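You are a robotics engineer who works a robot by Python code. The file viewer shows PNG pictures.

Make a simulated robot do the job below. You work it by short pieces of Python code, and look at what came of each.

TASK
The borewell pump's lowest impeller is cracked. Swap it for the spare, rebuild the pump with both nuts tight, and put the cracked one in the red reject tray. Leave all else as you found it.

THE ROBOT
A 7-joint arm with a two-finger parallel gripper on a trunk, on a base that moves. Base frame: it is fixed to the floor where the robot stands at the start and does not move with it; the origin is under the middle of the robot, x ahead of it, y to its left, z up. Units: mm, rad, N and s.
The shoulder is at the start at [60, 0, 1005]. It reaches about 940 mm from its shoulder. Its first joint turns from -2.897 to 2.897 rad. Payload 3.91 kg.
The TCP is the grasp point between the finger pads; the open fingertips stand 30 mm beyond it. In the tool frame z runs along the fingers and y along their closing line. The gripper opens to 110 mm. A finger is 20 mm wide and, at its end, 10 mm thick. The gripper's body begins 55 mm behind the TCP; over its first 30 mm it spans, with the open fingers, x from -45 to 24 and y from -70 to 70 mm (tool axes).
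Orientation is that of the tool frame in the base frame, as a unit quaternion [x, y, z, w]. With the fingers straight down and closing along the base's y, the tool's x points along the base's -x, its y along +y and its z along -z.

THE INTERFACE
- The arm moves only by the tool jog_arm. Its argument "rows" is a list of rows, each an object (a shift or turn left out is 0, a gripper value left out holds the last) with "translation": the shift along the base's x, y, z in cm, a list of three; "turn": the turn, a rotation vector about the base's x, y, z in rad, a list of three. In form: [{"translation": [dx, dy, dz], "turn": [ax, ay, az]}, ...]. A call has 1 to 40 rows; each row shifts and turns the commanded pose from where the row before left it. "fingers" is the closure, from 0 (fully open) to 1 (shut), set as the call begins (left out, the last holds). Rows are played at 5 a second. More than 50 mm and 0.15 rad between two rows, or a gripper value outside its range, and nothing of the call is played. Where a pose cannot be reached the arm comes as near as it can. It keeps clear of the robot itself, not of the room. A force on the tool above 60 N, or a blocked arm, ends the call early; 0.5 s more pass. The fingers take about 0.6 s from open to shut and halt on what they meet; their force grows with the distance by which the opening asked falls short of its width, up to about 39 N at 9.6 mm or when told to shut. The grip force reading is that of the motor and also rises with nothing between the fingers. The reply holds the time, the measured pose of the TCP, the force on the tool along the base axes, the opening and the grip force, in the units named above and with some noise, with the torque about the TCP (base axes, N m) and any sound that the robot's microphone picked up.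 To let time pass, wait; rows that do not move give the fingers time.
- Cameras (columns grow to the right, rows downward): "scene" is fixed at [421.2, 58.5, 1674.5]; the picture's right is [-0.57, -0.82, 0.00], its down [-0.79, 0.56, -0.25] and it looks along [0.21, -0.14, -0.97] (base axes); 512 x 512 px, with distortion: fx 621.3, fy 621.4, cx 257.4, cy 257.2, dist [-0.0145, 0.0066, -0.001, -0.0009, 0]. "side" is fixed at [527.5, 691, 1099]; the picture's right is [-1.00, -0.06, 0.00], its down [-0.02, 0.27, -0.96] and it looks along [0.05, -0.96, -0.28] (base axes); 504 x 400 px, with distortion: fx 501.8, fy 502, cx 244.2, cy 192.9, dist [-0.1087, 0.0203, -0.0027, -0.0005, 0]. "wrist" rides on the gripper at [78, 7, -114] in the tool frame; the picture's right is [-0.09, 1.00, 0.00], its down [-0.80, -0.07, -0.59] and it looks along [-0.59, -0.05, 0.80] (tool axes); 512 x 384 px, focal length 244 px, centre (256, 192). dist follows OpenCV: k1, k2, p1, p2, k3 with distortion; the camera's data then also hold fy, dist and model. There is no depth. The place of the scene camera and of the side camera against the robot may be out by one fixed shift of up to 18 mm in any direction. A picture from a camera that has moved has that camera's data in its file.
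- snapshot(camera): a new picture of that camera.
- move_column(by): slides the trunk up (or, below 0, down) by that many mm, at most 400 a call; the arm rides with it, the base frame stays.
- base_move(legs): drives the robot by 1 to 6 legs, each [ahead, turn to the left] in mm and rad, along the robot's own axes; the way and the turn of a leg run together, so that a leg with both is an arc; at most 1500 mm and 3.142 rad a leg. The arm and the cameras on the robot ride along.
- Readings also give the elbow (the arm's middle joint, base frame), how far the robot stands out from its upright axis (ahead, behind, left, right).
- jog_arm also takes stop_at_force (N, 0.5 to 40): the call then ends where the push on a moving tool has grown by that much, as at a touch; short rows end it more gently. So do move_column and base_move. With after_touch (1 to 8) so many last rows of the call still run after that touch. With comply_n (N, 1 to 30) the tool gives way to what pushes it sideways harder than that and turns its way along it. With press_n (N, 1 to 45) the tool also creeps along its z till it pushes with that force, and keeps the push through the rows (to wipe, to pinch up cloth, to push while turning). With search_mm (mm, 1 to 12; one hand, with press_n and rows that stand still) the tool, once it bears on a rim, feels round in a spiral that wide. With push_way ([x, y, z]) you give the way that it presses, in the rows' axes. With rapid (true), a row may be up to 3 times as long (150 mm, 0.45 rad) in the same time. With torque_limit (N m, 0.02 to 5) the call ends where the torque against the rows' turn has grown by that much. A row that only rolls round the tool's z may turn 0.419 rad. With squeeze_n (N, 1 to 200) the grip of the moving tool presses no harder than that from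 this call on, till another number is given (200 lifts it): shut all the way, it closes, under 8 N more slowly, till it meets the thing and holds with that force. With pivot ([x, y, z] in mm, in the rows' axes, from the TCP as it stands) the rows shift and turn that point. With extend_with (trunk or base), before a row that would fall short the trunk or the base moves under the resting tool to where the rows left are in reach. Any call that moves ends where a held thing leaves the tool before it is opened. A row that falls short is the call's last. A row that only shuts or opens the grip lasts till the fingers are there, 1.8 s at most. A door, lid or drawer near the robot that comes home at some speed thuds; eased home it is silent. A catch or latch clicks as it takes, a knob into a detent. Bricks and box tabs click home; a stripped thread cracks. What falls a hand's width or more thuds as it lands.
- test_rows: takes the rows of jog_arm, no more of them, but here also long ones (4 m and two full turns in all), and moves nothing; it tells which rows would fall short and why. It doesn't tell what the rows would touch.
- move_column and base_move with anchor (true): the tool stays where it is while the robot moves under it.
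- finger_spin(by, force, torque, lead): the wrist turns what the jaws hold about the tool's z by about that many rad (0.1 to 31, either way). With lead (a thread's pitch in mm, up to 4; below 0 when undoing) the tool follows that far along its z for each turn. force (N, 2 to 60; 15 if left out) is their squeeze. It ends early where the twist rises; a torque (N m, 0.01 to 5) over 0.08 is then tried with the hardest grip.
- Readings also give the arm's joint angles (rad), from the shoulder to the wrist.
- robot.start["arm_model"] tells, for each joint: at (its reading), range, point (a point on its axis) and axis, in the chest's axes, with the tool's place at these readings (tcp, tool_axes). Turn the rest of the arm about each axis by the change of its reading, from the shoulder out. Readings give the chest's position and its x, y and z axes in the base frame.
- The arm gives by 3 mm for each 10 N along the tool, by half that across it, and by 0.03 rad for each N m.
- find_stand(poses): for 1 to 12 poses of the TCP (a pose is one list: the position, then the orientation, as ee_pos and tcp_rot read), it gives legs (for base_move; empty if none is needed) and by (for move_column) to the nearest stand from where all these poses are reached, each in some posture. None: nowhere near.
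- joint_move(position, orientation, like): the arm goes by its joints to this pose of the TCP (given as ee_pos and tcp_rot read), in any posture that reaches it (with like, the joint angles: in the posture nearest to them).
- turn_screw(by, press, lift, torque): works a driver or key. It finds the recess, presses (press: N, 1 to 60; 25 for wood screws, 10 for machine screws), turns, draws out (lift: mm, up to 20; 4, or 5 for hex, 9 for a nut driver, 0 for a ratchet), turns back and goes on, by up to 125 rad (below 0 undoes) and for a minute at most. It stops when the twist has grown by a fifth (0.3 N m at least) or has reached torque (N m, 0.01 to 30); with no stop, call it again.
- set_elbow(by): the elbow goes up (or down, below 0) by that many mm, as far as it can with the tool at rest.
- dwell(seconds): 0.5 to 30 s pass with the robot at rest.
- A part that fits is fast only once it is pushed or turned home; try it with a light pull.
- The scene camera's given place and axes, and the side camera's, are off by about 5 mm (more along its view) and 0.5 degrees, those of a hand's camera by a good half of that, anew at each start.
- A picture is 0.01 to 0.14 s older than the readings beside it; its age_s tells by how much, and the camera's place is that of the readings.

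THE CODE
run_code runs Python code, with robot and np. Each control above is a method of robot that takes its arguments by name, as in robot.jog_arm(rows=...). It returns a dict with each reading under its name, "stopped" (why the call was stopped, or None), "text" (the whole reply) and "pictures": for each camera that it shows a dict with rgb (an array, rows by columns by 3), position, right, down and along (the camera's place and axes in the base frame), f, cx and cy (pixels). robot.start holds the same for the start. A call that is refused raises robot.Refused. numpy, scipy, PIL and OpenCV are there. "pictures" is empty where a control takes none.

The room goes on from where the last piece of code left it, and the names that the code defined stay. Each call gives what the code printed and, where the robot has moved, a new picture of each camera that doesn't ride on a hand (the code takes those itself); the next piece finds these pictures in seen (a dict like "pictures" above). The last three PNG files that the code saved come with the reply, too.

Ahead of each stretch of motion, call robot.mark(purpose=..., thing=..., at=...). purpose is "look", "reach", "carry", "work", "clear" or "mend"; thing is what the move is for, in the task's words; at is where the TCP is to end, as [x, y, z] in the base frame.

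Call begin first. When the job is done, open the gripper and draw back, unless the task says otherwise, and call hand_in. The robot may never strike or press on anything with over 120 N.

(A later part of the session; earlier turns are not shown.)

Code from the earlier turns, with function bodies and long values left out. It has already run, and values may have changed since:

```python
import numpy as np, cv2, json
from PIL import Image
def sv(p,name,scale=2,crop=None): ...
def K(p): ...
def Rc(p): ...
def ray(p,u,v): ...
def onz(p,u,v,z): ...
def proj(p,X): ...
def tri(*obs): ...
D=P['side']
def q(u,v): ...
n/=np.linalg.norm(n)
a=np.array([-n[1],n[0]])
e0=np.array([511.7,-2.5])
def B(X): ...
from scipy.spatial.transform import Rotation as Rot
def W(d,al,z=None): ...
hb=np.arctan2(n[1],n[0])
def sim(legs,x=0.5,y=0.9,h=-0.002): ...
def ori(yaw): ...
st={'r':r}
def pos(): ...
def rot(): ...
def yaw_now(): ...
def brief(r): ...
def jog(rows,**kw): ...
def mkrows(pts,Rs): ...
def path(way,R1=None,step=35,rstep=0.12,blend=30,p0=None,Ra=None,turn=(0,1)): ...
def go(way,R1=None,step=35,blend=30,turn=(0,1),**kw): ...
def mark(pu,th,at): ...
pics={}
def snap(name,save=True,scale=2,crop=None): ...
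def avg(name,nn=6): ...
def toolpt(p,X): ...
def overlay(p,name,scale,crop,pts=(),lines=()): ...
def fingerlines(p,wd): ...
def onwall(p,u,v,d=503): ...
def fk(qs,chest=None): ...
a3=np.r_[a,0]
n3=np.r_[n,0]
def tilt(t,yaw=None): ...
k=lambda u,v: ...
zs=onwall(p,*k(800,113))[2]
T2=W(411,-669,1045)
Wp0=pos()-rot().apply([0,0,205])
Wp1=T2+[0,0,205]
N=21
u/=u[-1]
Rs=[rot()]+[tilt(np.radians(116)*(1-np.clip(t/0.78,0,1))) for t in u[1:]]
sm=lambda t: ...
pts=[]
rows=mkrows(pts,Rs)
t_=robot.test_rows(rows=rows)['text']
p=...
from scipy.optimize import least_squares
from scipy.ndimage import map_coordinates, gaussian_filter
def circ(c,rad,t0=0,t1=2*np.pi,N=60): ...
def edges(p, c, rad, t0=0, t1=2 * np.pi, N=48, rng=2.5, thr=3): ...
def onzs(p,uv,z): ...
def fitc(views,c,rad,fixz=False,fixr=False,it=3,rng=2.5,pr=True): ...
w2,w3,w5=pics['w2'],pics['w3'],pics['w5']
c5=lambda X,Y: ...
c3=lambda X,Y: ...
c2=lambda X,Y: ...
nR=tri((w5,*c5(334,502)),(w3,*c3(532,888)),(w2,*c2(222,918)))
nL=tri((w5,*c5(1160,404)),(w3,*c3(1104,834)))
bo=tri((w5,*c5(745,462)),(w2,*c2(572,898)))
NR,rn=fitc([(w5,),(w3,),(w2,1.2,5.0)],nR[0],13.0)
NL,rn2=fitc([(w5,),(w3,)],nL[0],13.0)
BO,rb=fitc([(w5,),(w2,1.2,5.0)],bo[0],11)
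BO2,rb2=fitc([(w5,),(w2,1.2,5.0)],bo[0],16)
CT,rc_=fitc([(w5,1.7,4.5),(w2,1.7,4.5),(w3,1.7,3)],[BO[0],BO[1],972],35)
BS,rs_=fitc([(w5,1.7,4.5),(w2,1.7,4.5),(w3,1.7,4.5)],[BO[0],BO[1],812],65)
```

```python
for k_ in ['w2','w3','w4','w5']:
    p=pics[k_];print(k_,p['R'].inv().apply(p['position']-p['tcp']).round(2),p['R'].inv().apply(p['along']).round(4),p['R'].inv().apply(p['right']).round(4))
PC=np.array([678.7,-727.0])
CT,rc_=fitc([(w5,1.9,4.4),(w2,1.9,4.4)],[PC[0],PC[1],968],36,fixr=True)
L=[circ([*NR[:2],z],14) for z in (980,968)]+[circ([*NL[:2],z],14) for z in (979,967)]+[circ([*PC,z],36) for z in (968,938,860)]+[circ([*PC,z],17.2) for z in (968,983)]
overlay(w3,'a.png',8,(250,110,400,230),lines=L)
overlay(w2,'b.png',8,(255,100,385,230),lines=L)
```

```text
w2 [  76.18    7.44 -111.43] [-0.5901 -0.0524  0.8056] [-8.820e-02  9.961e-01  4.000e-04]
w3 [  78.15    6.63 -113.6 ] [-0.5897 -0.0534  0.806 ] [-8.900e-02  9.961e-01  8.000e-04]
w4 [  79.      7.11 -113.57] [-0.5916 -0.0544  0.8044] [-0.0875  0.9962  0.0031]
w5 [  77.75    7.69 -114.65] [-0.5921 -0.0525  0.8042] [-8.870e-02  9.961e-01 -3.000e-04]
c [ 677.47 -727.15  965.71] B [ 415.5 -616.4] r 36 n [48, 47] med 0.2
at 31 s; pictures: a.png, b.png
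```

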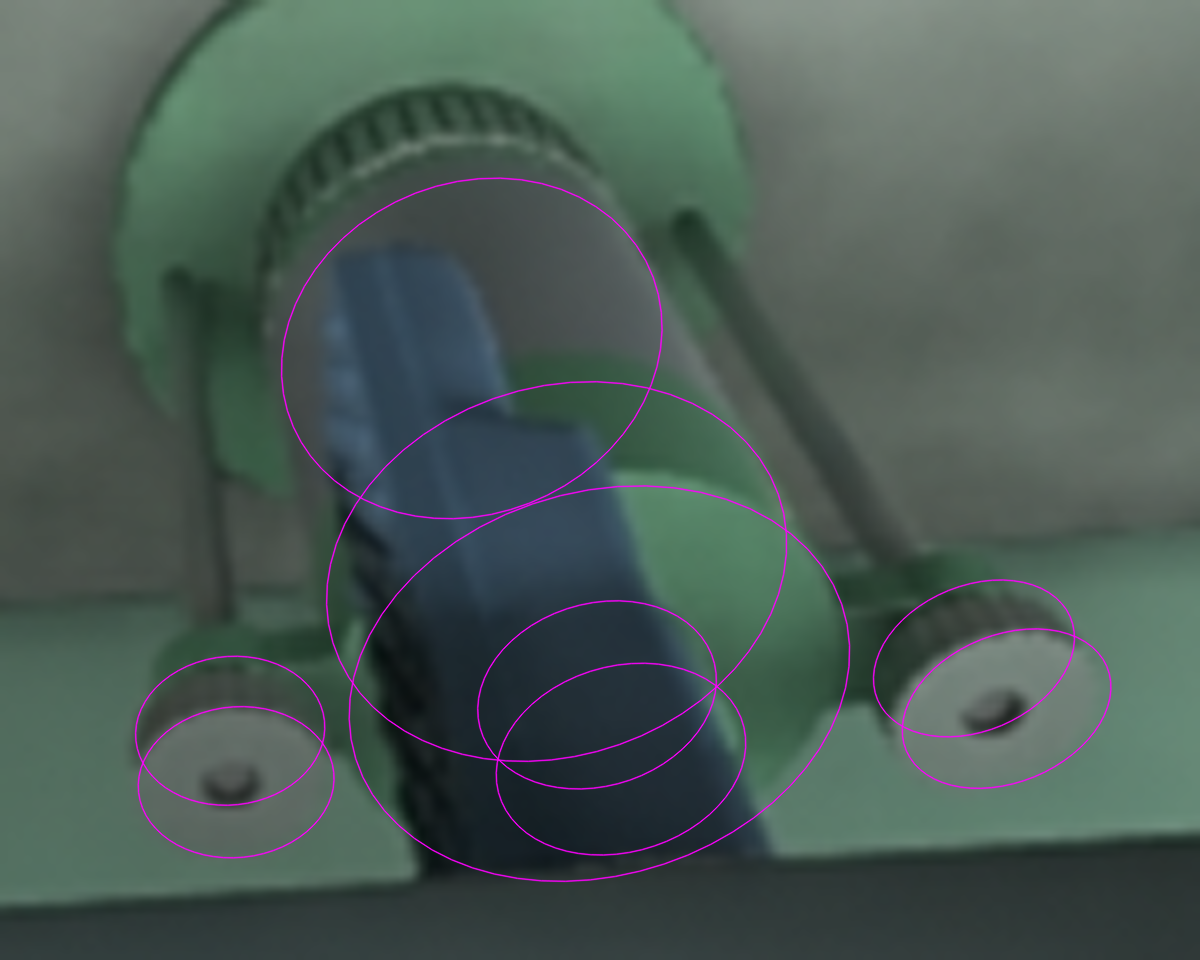

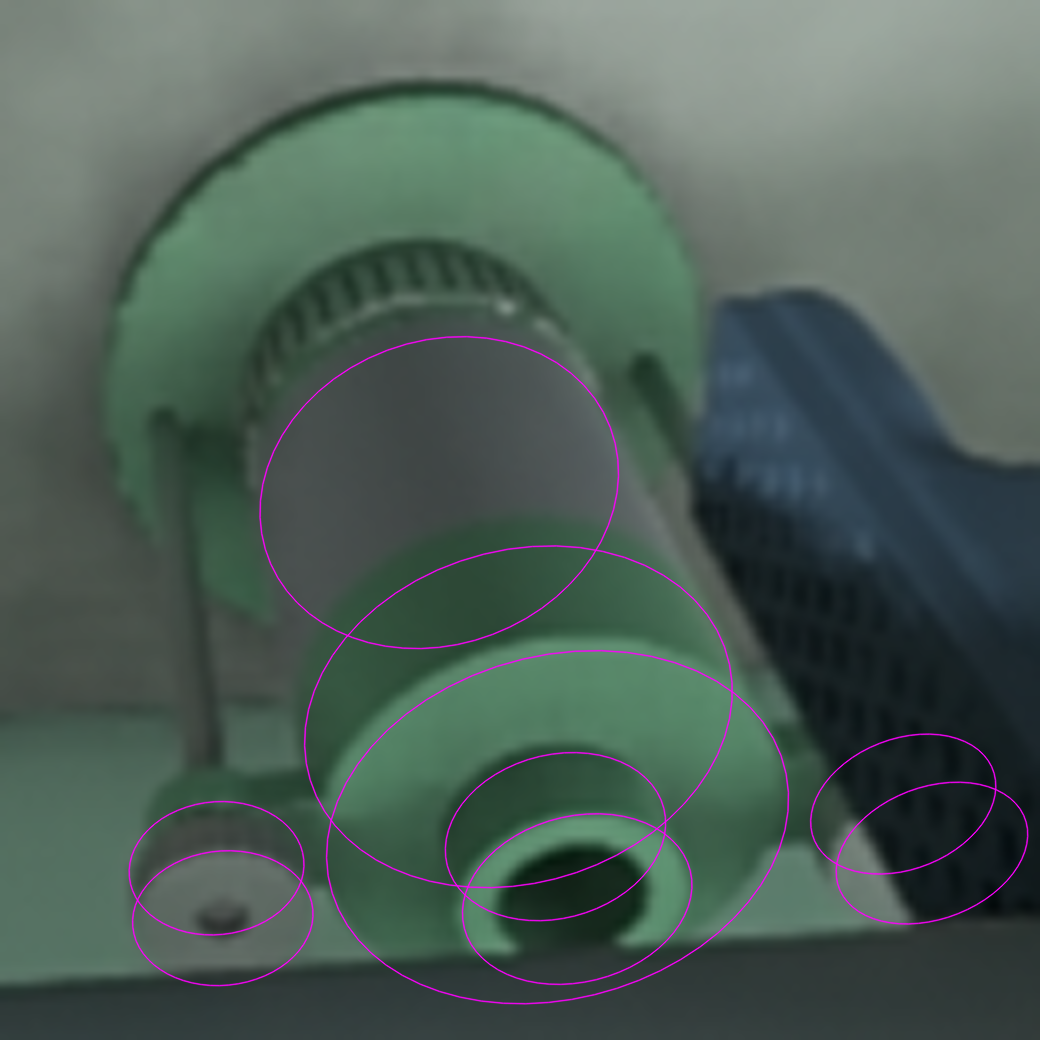

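```python
al=np.array([-0.5913,-0.0529,0.8047]);rg=np.array([-0.0883,0.9961,0.0005]);al/=np.linalg.norm(al);rg-=al*(rg@al);rg/=np.linalg.norm(rg)
Rct=np.array([rg,np.cross(al,rg),al]).T; tct=np.array([78.0,7.0,-113.7])
def camtool(p):
    Rt=Rot.from_matrix(Rc(p)@Rct.T); return np.array(p['position'])-Rt.apply(tct),Rt
def intool(p,X):
    t_,Rt=camtool(p); return Rt.inv().apply(np.array(X)-t_)
t5,R5=camtool(w5);print(t5,pos(),(R5*ori(hb).inv()).as_rotvec())
G1=np.array([NR[0],NR[1],1001.0])
mark('reach','first nut',G1)
rows=path([G1+[0,0,24],G1],step=8,blend=8,p0=t5)
jog(rows,fingers=0.64,stop_at_force=8)
p,_=avg('w6',4);print(camtool(p)[0]);
c_,r_=fitc([(p,)],NR,14,fixz=True);print(intool(p,c_))
c_,r_=fitc([(p,)],NR,13.9,fixr=True);print(intool(p,c_))
c_,r_=fitc([(p,),(w5,)],NR,14);print(intool(p,c_))
overlay(p,'a.png',6,(190,90,400,230),lines=[circ(c_,r_)]+fingerlines(p,st['r']['gripper_width']))
```

```text
[ 655.19817978 -774.02312119 1047.4194885 ] [ 654.6 -774.6 1046.4] [ 7.90921114e-06 -3.12053372e-03 -2.06741607e-04]
t 32.9 p [661.5, -779.1, 1000.1] B [ 419. -671.] q [0.183, 0.983, 0.0, 0.001] F [0.5, 0.1, -0.6] T [0.01, -0.01, 0.0] w 39.6 gf 0.0 stop None
    {"joints allow a turn about the tool's z of": [2.793, -3.491], 'stops so far': 1}
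[ 661.94673579 -777.96550695  997.73834254]
c [ 660.64 -778.04  979.96] B [ 418.1 -669.9] r 13.67 n [48] med 0.2
[ 1.22009634 -0.53857057 17.77721223]
c [ 661.83 -778.65  977.7 ] B [ 419.5 -670.1] r 13.9 n [48] med 0.21
[-0.1019292  -0.67882395 20.03609911]
c [ 662.47 -778.45  976.73] B [ 420.  -669.7] r 14.08 n [48, 48] med 0.28
[-0.62937524 -0.25869294 21.01427238]
at 33 s; pictures: scene, side, a.png
```

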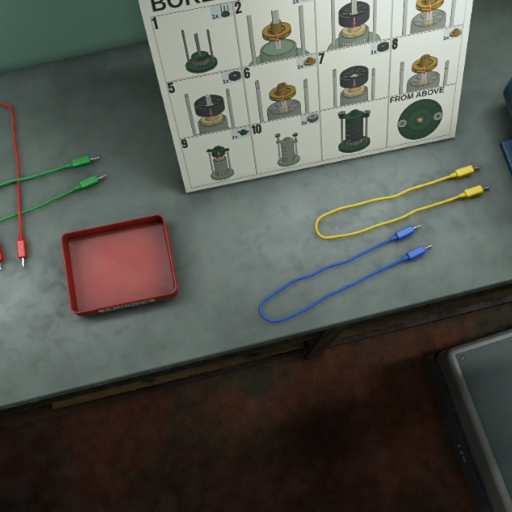

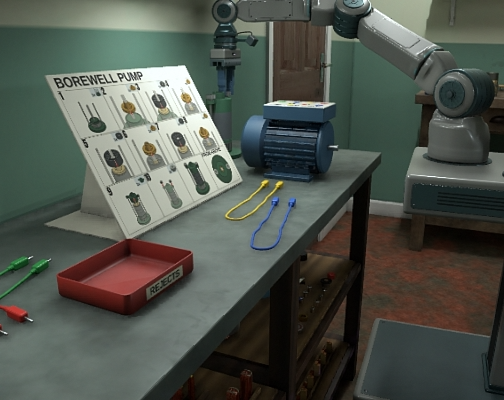

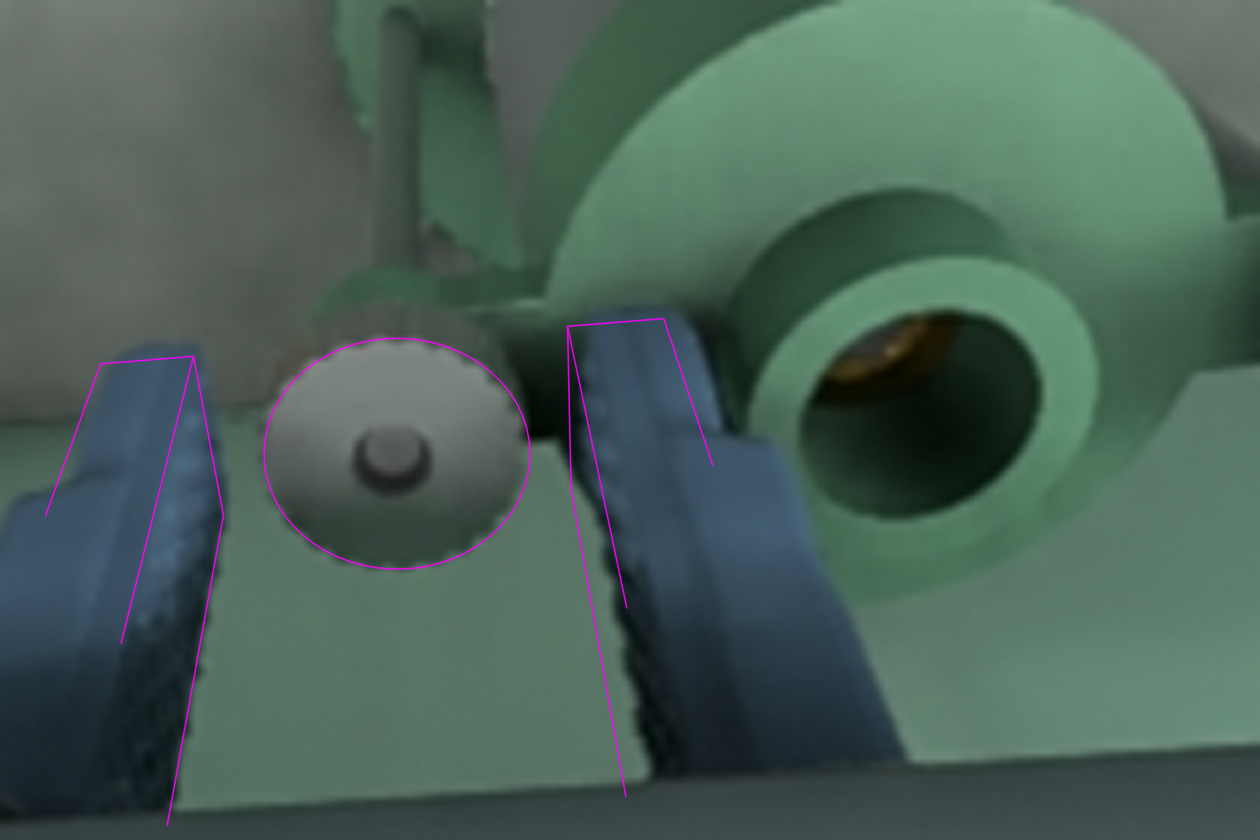

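```python
def clean(p,t_,Rt):
    q_=dict(p);M=Rt.as_matrix()@Rct
    q_['position']=np.array(t_)+Rt.apply(tct);q_['right'],q_['down'],q_['along']=M.T;q_['tcp']=np.array(t_,float);q_['R']=Rt;return q_
def tf(p): return clean(p,np.zeros(3),Rot.identity())
ims=[]
for k_,wd,cr in [('w2',109.9,(135,125,195,235)),('w2',109.9,(330,125,390,235)),('w4',43.5,(180,125,240,235)),('w4',43.5,(275,125,335,235))]:
    p=tf(pics[k_]);p['rgb']=(255*(p['rgb']/255.)**0.7).astype(np.uint8)
    overlay(p,'t.png',7,cr,lines=fingerlines(p,wd));ims.append(np.array(Image.open('t.png')))
Image.fromarray(np.hstack(ims)).save('a.png')
```

```text
at 33 s; pictures: t.png, a.png
```

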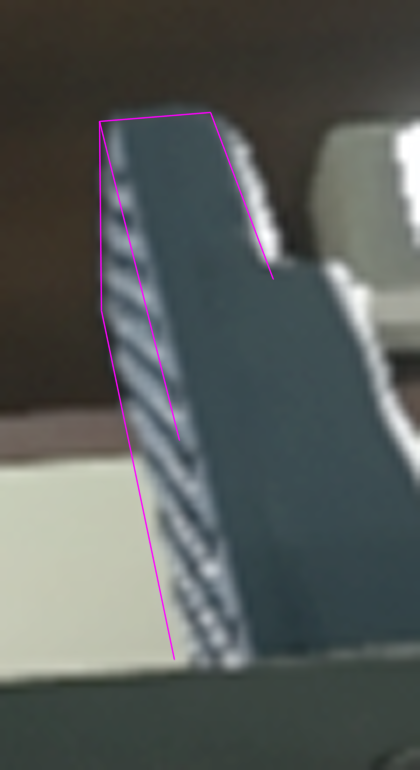

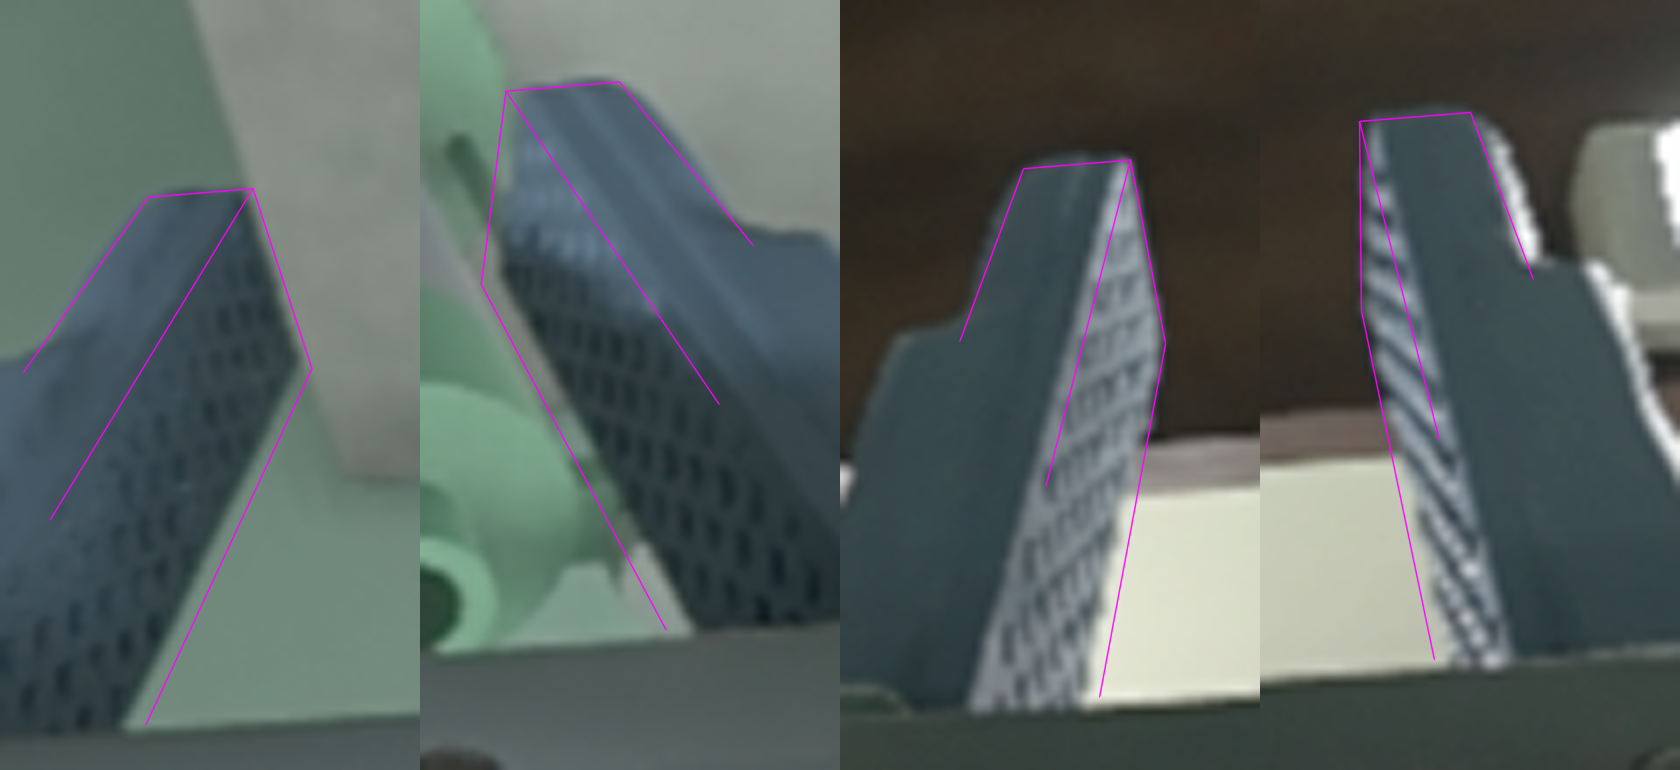

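```python
tct=np.array([77.0,6.9,-111.8])
Z={'translation':[0,0,0],'turn':[0,0,0]}
def row(d=(0,0,0),t=(0,0,0)): return {'translation':[float(v)/10 for v in d],'turn':[float(v) for v in t]}
mark('work','first nut',pos())
jog([row(n3*1.0-a3*0.5),Z,Z,Z,Z],fingers=1.0)
jog([row(t=(0,0,0.02))]*2+[Z,Z])
```

```text
t 34.0 p [660.3, -779.3, 1000.5] B [ 418. -671.] q [0.184, 0.983, -0.001, -0.001] F [-4.0, -0.1, -0.5] T [-0.06, -0.01, -0.04] w 26.5 gf 38.6 stop None
    {'mean force': [-3.79, 0.41, 0.0], "joints allow a turn about the tool's z of": [2.793, -3.491], 'stops so far': 1}
t 34.9 p [660.4, -779.3, 1000.5] B [ 418. -671.] q [0.167, 0.986, -0.002, -0.004] F [-4.2, -0.1, 0.3] T [-0.03, 0.02, -0.08] w 26.5 gf 39.0 stop None
    {'mean force': [-3.86, 0.27, -0.03], "joints allow a turn about the tool's z of": [2.793, -3.316], 'stops so far': 1}
at 35 s; pictures: scene, side
```

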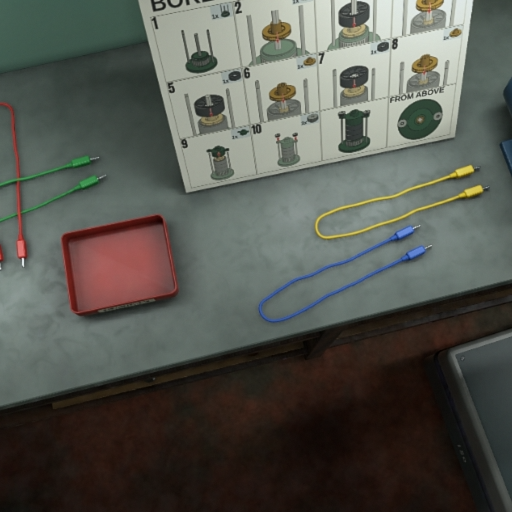

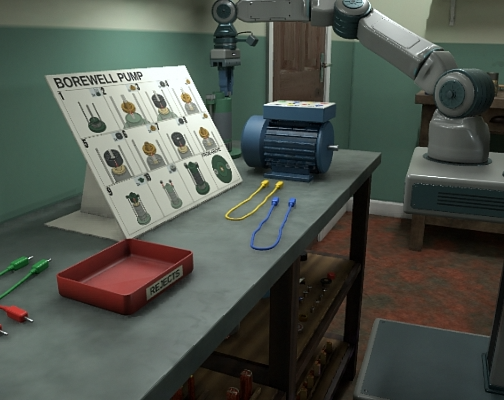

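```python
p,_=avg('n0',3)
r=robot.finger_spin(by=-6.3,lead=-1.5,force=20,torque=0.8);st['r']=r;brief(r);print(r['joint angles'])
p,_=avg('n1',4);sv(p,'w.png',2)
```

```text
t 85.0 p [653.0, -779.6, 997.4] B [ 412. -674.] q [1.0, 0.012, 0.007, 0.003] F [0.0, 0.2, 0.2] T [-0.02, 0.02, -0.02] w 0.2 gf 0.1 stop the grip shut on nothing
    {'mean force': [-0.06, 0.02, 0.03], 'stops so far': 1, 'fingers rolled': -2.234, 'strokes': 3}
[-2.524, -1.353, -1.365, 1.066, -1.48, 1.841, -3.004]
at 85 s; pictures: scene, side, w.png
```

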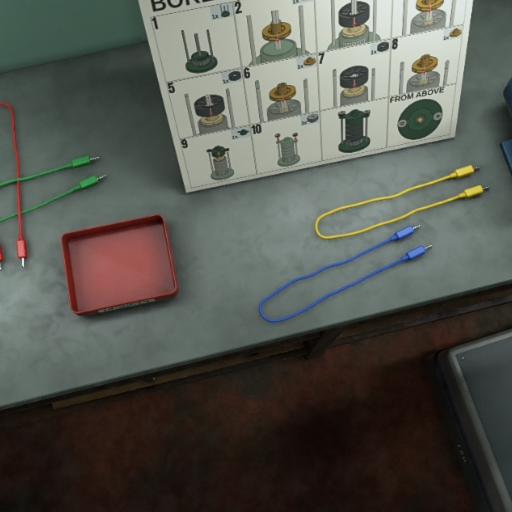

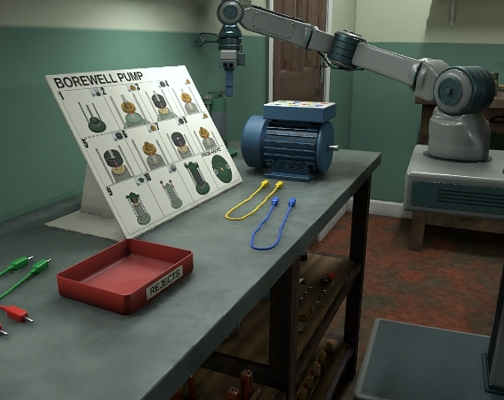

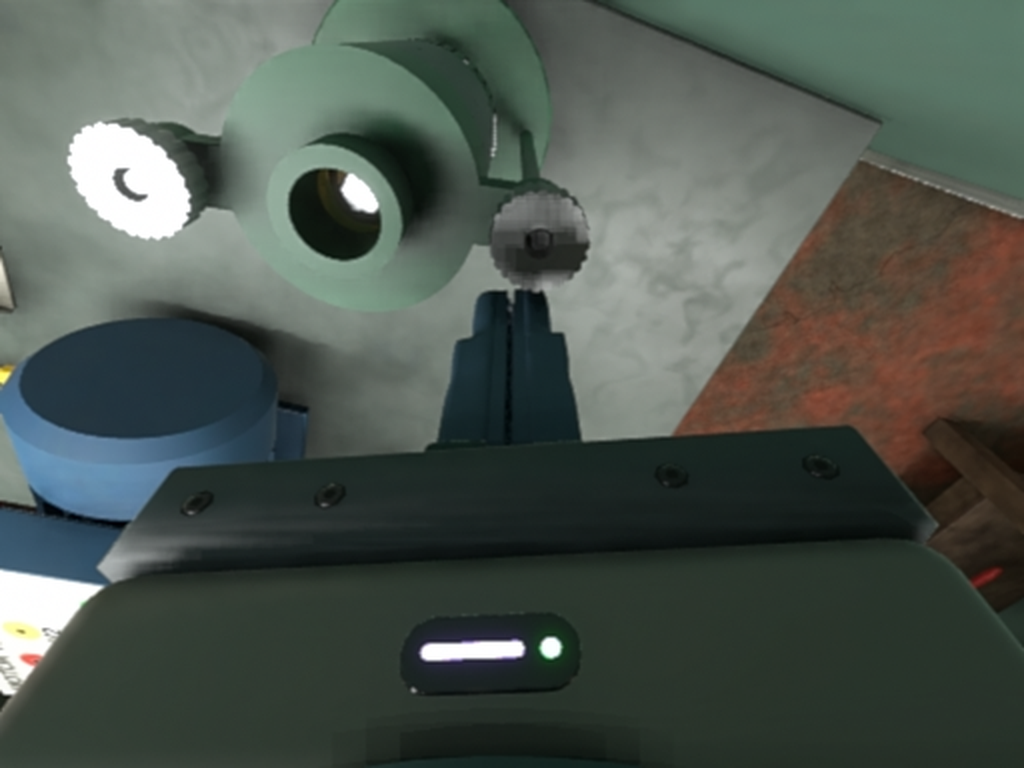

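```python
print(st['r']['text'])
p=clean(pics['n1'],(pos()+camtool(pics['n1'])[0])/2,camtool(pics['n1'])[1]);pics['n1']=p
print(p['tcp'],p['R'].as_rotvec(),yaw_now())
A1,r1=fitc([(p,)],onz(p,270,120,978),13.9,fixr=True)
A2,r2=fitc([(p,)],onz(p,65,90,978),13.9,fixr=True)
A3,r3=fitc([(p,)],onz(p,167,106,982),11.7,fixr=True)
A4,r4=fitc([(p,)],onz(p,167,106,982),17.2,fixr=True)
print('wall',B(onz(p,300,1,800)),B(onz(p,438,61,800)))
overlay(p,'a.png',4,(20,0,340,200),lines=[circ(A1,r1),circ(A2,r2),circ(A3,r3),circ(A4,r4),circ([*A3[:2],810],65)])
im=np.mean([robot.snapshot(camera='side')['pictures']['side']['rgb'].astype(float) for i in range(4)],0).astype(np.uint8)
sv(np.hstack([D['rgb'][0:190,170:290],im[0:190,170:290]]),'b.png',5)
```

```text
t: 85.0
ee_pos: [653.0, -779.6, 997.4]
tcp_rot: [1.0, 0.012, 0.007, 0.003]
ft_force: [0.0, 0.2, 0.2]
mean force: [-0.06, 0.02, 0.03]
ft_torque: [-0.02, 0.02, -0.02]
gripper_width: 0.2
finger_force: 0.1
joint angles: [-2.524, -1.353, -1.365, 1.066, -1.48, 1.841, -3.004]
elbow: [314.7, -795.1, 1100.3]
trunk travel left (down, up): [-453.0, 157.0]
robot x, y, heading: [4.7, -504.6, -0.318]
stands out: [798.0, 255.0, 258.0, 258.0]
chest position: [7.2, -503.2, 1010.1]
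chest axes: [[0.9493, -0.3144, -0.0001], [0.3144, 0.9493, 0.0], [0.0001, 0.0, 1.0]]
stops so far: 1
fingers rolled: -2.234
strokes: 3
stopped: the grip shut on nothing
[ 653.58984908 -779.32193664  997.45117455] [3.13670131 0.04175272 0.01996461] -3.117636745400594
c [ 681.71 -788.57  977.25] B [ 441.6 -672.2] r 13.9 n [47] med 0.44
c [ 704.15 -685.15  979.37] B [ 425.3 -567.6] r 13.9 n [48] med 0.32
c [ 694.07 -736.06  982.67] B [ 434.2 -618.7] r 11.7 n [48] med 0.02
c [ 693.54 -735.38  980.84] B [ 433.5 -618.3] r 17.2 n [42] med 0.11
wall [ 510. -690.] [ 508. -860.]
at 85 s; pictures: a.png, b.png
```

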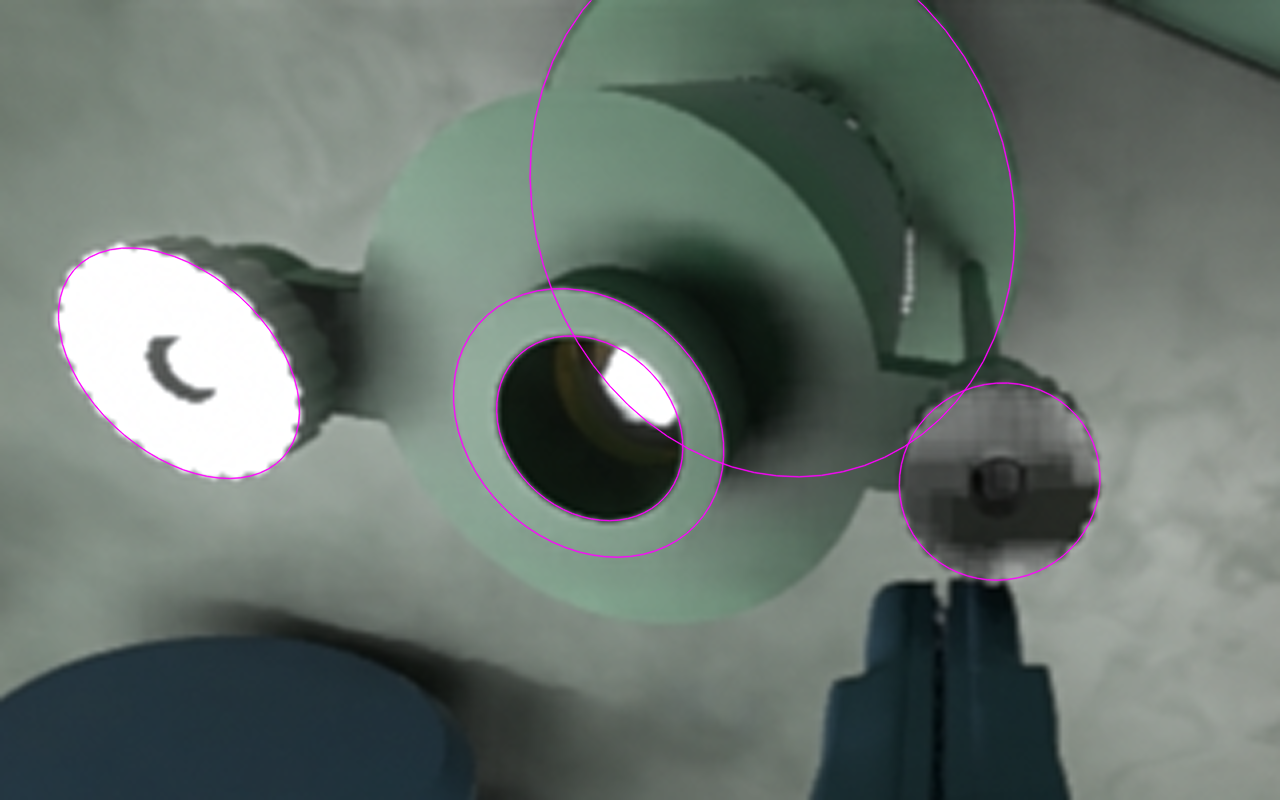

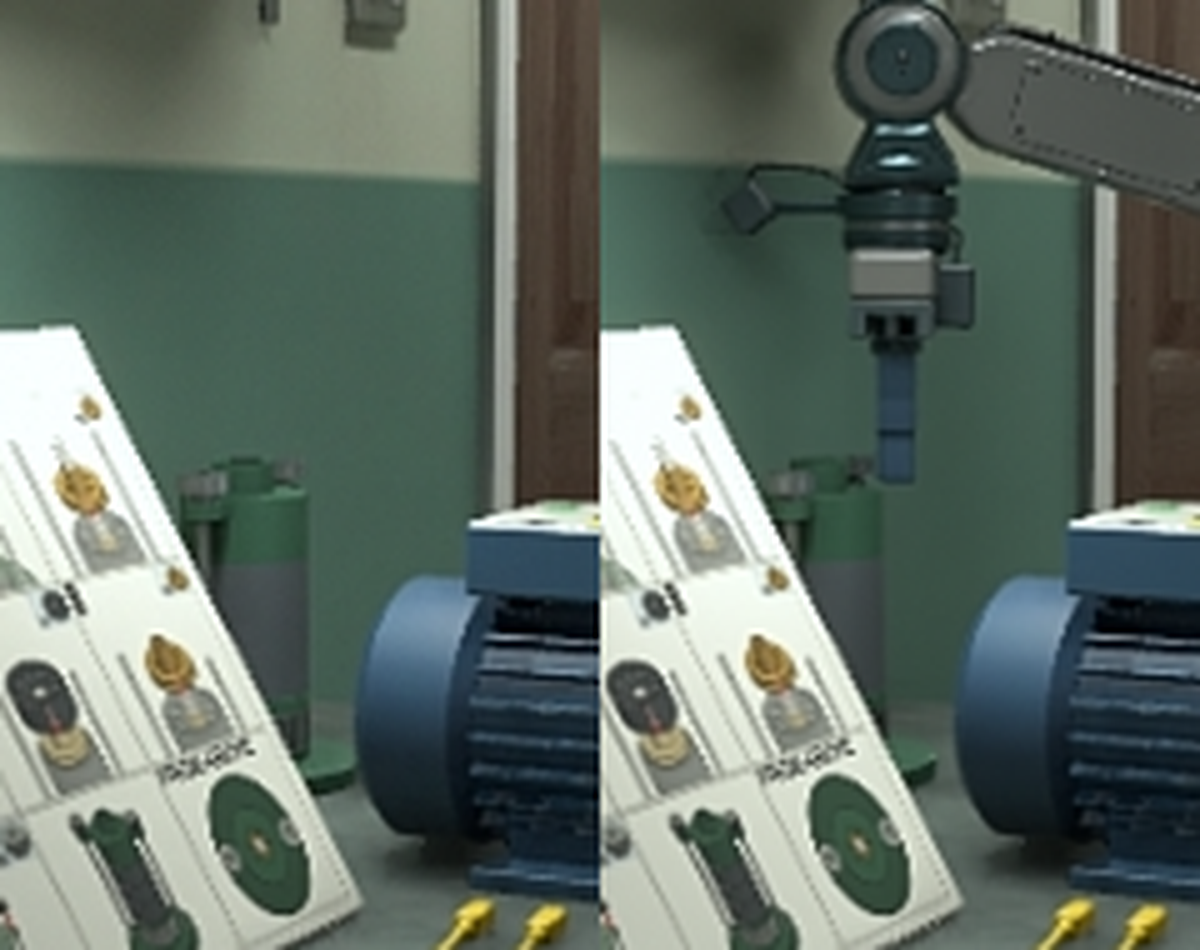

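```python
def interp_rows(keys,N):
    # keys: (u, position, yaw); smooth interpolation, tool ends upright
    from scipy.interpolate import PchipInterpolator as PI
    U=[k_[0] for k_ in keys];f=PI(U,np.array([np.r_[k_[1],k_[2]] for k_ in keys]))
    u=np.r_[0,np.cumsum(np.r_[0.5,np.ones(N-2),0.5])];u/=u[-1]
    V=f(u);return V
def rows_from(V,Ra=None):
    Rs=[ori(v) for v in V[:,3]]
    if Ra is not None: Rs[0]=Ra
    return mkrows(V[:,:3],Rs)
p0=pics['n1']['tcp'];y0=yaw_now()+2*np.pi;y1=hb+0.155
TB=np.array([693.9,-735.8,1027])
V=interp_rows([(0,p0,y0),(0.1,W(392,-672,1012),y0),(0.2,W(378,-668,1030),y0-0.25),(0.55,W(385,-640,1032),y0-1.95),(0.8,W(412,-624,1030),y1+0.45),(1,TB,y1)],38)
rows=rows_from(V,pics['n1']['R'])
print(max(np.linalg.norm(r_['turn']) for r_ in rows))
# clearance of camera and rail from the wall
ext=[(B(v[:3])[0]+max((ori(v[3]).apply(c_)[:2]@n) for c_ in [(103,22,0),(103,-8,0),(24,65,0),(24,-65,0),(-24,65,0),(-24,-65,0),(-45,35,0),(-45,-35,0)])) for v in V];print(np.round(ext))
print(robot.test_rows(rows=rows)['text'])
```

```text
0.1480461729703982
[516. 513. 507. 502. 497. 492. 489. 485. 483. 481. 480. 480. 477. 473.
 467. 459. 450. 448. 450. 451. 451. 450. 454. 458. 461. 464. 467. 468.
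 468. 469. 469. 472. 474. 476. 478. 480. 481. 482. 484.]
every row is in reach
at 85 s; pictures: scene, side
```

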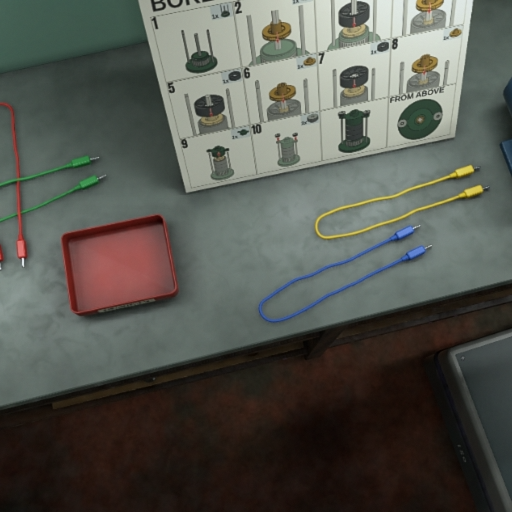

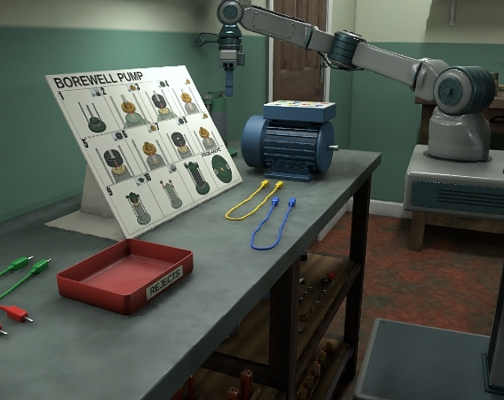

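```python
mark('mend','borewell pump',TB)
jog(rows[:9]);print(st['r']['joint angles'])
if st['r']['stopped'] is None:
    jog(rows[9:],fingers=0.58);print(st['r']['joint angles'])
    p,_=avg('m1',4);print(camtool(p)[0],(camtool(p)[1]*ori(y1).inv()).as_rotvec())
    p=clean(p,(pos()+camtool(p)[0])/2,camtool(p)[1]);pics['m1']=p
    A1,r1=fitc([(p,)],A1,13.9,fixr=True,rng=4)
    A2,r2=fitc([(p,)],A2,13.9,fixr=True,rng=4)
    A3,r3=fitc([(p,)],A3,11.7,fixr=True,rng=4);print(intool(p,A3))
    overlay(p,'a.png',4,(110,30,410,230),lines=[circ(A1,r1),circ(A2,r2),circ(A3,r3),circ([*A3[:2],810],65)])
```

```text
t 87.3 p [624.5, -759.9, 1029.4] B [ 378. -666.] q [0.986, -0.165, 0.001, 0.001] F [0.5, -0.3, -0.1] T [-0.03, -0.01, 0.02] w 0.2 gf 0.2 stop None
    {"joints allow a turn about the tool's z of": [5.934, -0.349], 'stops so far': 1}
[-2.447, -1.136, -1.581, 1.189, -1.164, 1.716, -2.606]
t 93.4 p [690.7, -737.0, 1026.2] B [ 431. -621.] q [0.11, 0.994, 0.0, -0.002] F [0.8, -0.1, -0.3] T [0.0, -0.05, 0.02] w 46.1 gf 0.1 stop None
    {"joints allow a turn about the tool's z of": [2.793, -3.316], 'stops so far': 1}
[-2.765, -1.045, -2.032, 0.81, -0.888, 1.642, 0.229]
[ 692.19540857 -736.30173356 1029.39838496] [ 0.0032432   0.00444861 -0.00442394]
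c [ 681.49 -789.76  978.81] B [ 441.8 -673.4] r 13.9 n [39] med 0.12
c [ 703.2  -685.23  979.38] B [ 424.4 -568. ] r 13.9 n [48] med 0.13
c [ 692.15 -736.54  983.93] B [ 432.6 -619.9] r 11.7 n [48] med 0.1
[-0.88046946  0.16651068 43.86770802]
at 93 s; pictures: scene, side, a.png
```

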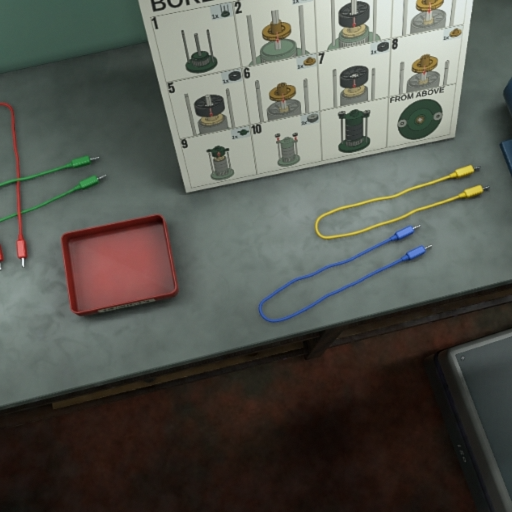

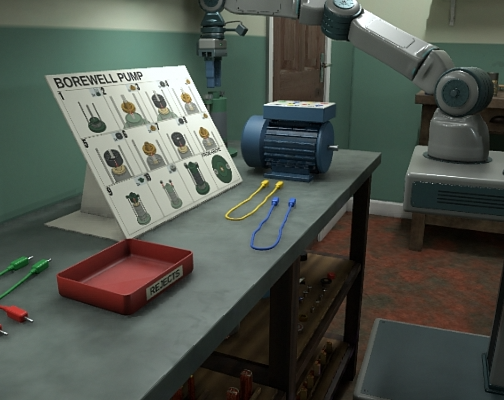

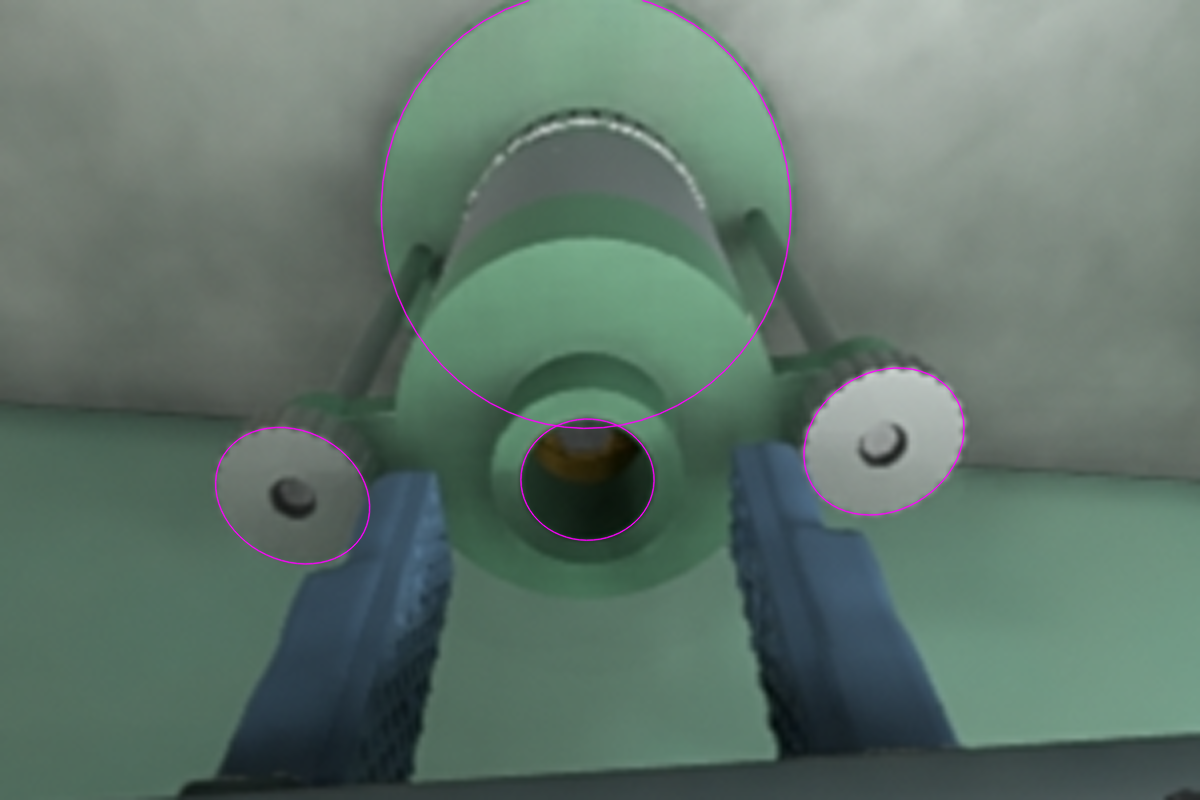

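```python
d=pics['m1']['R'].apply([-1.3,0.2,0]);d[2]=0
G=pos()+d+[0,0,-28]
mark('mend','borewell pump',G)
jog([row(d+[0,0,-6]),row((0,0,-9)),row((0,0,-8)),row((0,0,-5))],stop_at_force=8)
if st['r']['stopped'] is None:
    jog([Z]*4,fingers=1.0)
    p,_=avg('m2',3)
    mark('mend','borewell pump',G+[0,0,12])
    jog([row((0,0,3))]*4+[Z]*3)
    p,_=avg('m3',3)
    sv(np.hstack([pics['m2']['rgb'][0:230,130:390],pics['m3']['rgb'][0:230,130:390]]),'a.png',3)
```

```text
t 95.0 p [694.0, -735.6, 998.0] B [ 434. -618.] q [0.109, 0.994, 0.0, -0.002] F [1.1, 0.5, -0.8] T [0.01, 0.03, 0.01] w 46.1 gf 0.0 stop None
    {"joints allow a turn about the tool's z of": [2.793, -3.316], 'stops so far': 1}
t 96.2 p [693.9, -735.8, 998.0] B [ 434. -619.] q [0.109, 0.994, 0.0, -0.002] F [-0.6, -0.6, -0.1] T [-0.02, 0.04, 0.0] w 33.7 gf 38.6 stop None
    {'mean force': [-0.17, -0.06, 0.33], "joints allow a turn about the tool's z of": [2.793, -3.316], 'stops so far': 1}
t 97.9 p [694.9, -737.1, 1002.8] B [ 435. -619.] q [0.108, 0.994, -0.001, -0.004] F [-3.2, 1.2, -23.6] T [-0.08, 0.04, -0.01] w 33.8 gf 38.8 stop None
    {'mean force': [-2.45, 0.56, -23.74], "joints allow a turn about the tool's z of": [2.793, -3.316], 'stops so far': 1}
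at 98 s; pictures: scene, side, a.png
```

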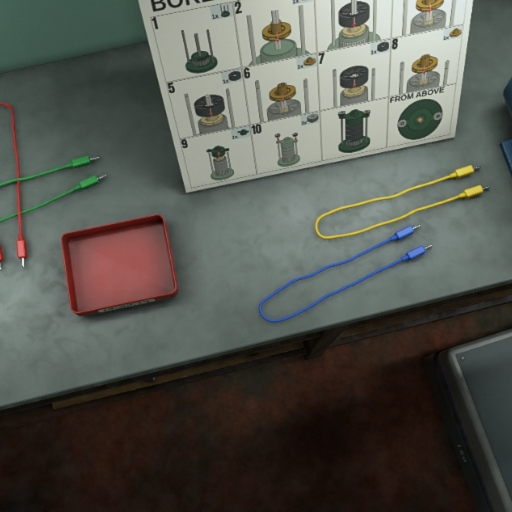

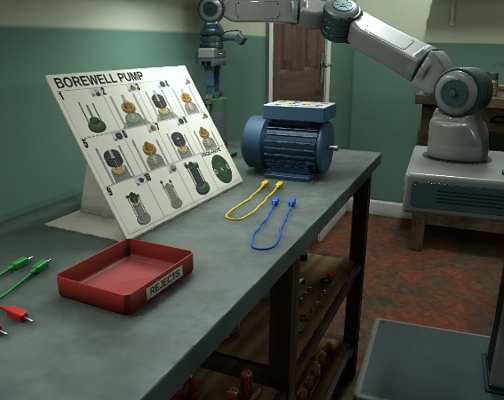

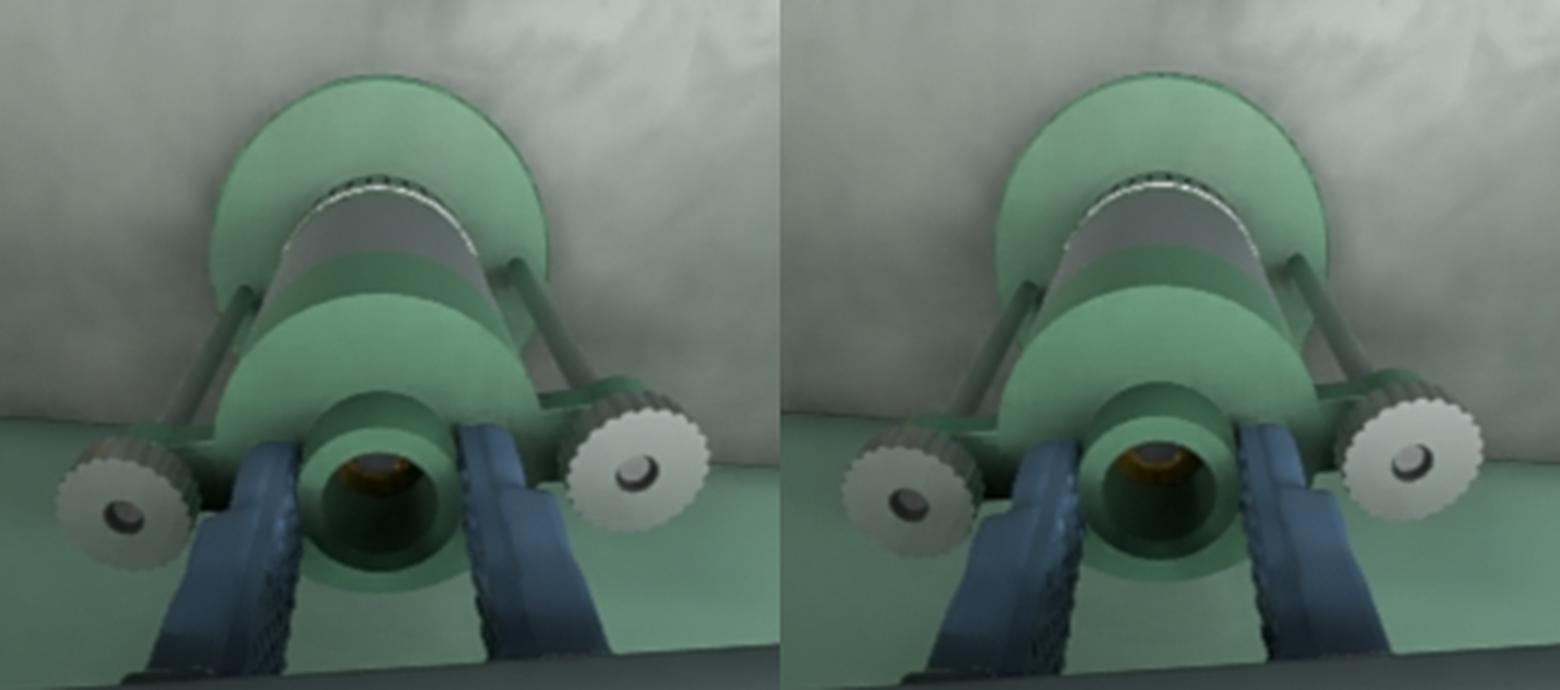

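```python
def rel(p):
    # picture placed in a frame at the TCP with the tool upright (yaw = hb)
    return clean(p,np.zeros(3),ori(hb))
def T2t(X): return ori(hb).inv().apply(X)
def t2T(X): return ori(hb).apply(X)
for k_ in ['m2','m3']:
    p=rel(pics[k_]);print(k_)
    for g,rad in [((0,-54,20),13.9),((0,54,20),13.9),((0,0,17),11.7)]:
        c_,_=fitc([(p,)],t2T(g)-[0,0,4 if k_=='m3' else 0],rad,fixr=True,rng=3,pr=False);print(T2t(c_).round(1))
    c_,_=fitc([(p,1.4,4.9)],t2T((0,0,190)),65,fixr=True,rng=3,pr=False);print(T2t(c_).round(1))
```

```text
m2
[ -0.  -54.4  20.8]
[ 1.5 52.6 19.9]
[ 1.5  0.2 15.2]
[  0.2  -0.3 188.7]
m3
[  0.6 -54.2  24.8]
[ 2.  52.5 23.7]
[ 2.1  0.1 19.1]
[  0.6   0.4 193.8]
at 98 s; pictures: none, as the robot has not moved
```

```python
def pumpcheck(k_,zo=4):
    p=rel(pics[k_]);o=[]
    for g,rad in [((0,-54,20),13.9),((0,54,20),13.9),((0,0,16),11.7)]:
        c_,_=fitc([(p,)],t2T(g)-[0,0,zo],rad,fixr=True,rng=4,pr=False);o.append(T2t(c_).round(1))
    c_,_=fitc([(p,1.4,4.9)],t2T((0,0,189+zo)),65,fixz=True,fixr=True,rng=9,pr=False);o.append(T2t(c_).round(1));print(o)
p=tf(pics['w5'])
for uv in [(89,233),(424,213),(52,286),(467,262)]:
    o,r_=ray(p,*uv);print((o+r_*(24-o[0])/r_[0]).round(1))
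dv=(-33*n3-12.5*a3)
mark('mend','borewell pump',W(400,-632,1000))
jog([row(dv*0.06+[0,0,-0.5],(0,0,-0.009))]*2+[row(dv*0.06,(0,0,-0.009))]*3+[Z,Z])
p,_=avg('m4',3);pumpcheck('m4')
sv(np.hstack([pics['m3']['rgb'][0:230,130:390],pics['m4']['rgb'][0:230,130:390]]),'a.png',3)
```

```text
[ 24.  -52.5 -55.7]
[ 24.   52.9 -56.4]
[ 24.  -51.6 -74.9]
[ 24.   53.4 -74.3]
t 99.6 p [688.1, -738.5, 1003.5] B [ 430. -623.] q [0.128, 0.992, -0.002, 0.006] F [8.6, -0.4, -20.3] T [-0.05, -0.26, 0.03] w 33.7 gf 39.3 stop None
    {'mean force': [8.24, -1.67, -19.14], "joints allow a turn about the tool's z of": [2.793, -3.316], 'stops so far': 1}
[array([ -2.3, -54.6,  26.8]), array([ 2. , 52.8, 25.3]), array([ 1.5,  0.1, 20.6]), array([  1.8,   0.2, 193. ])]
at 100 s; pictures: scene, side, a.png
```

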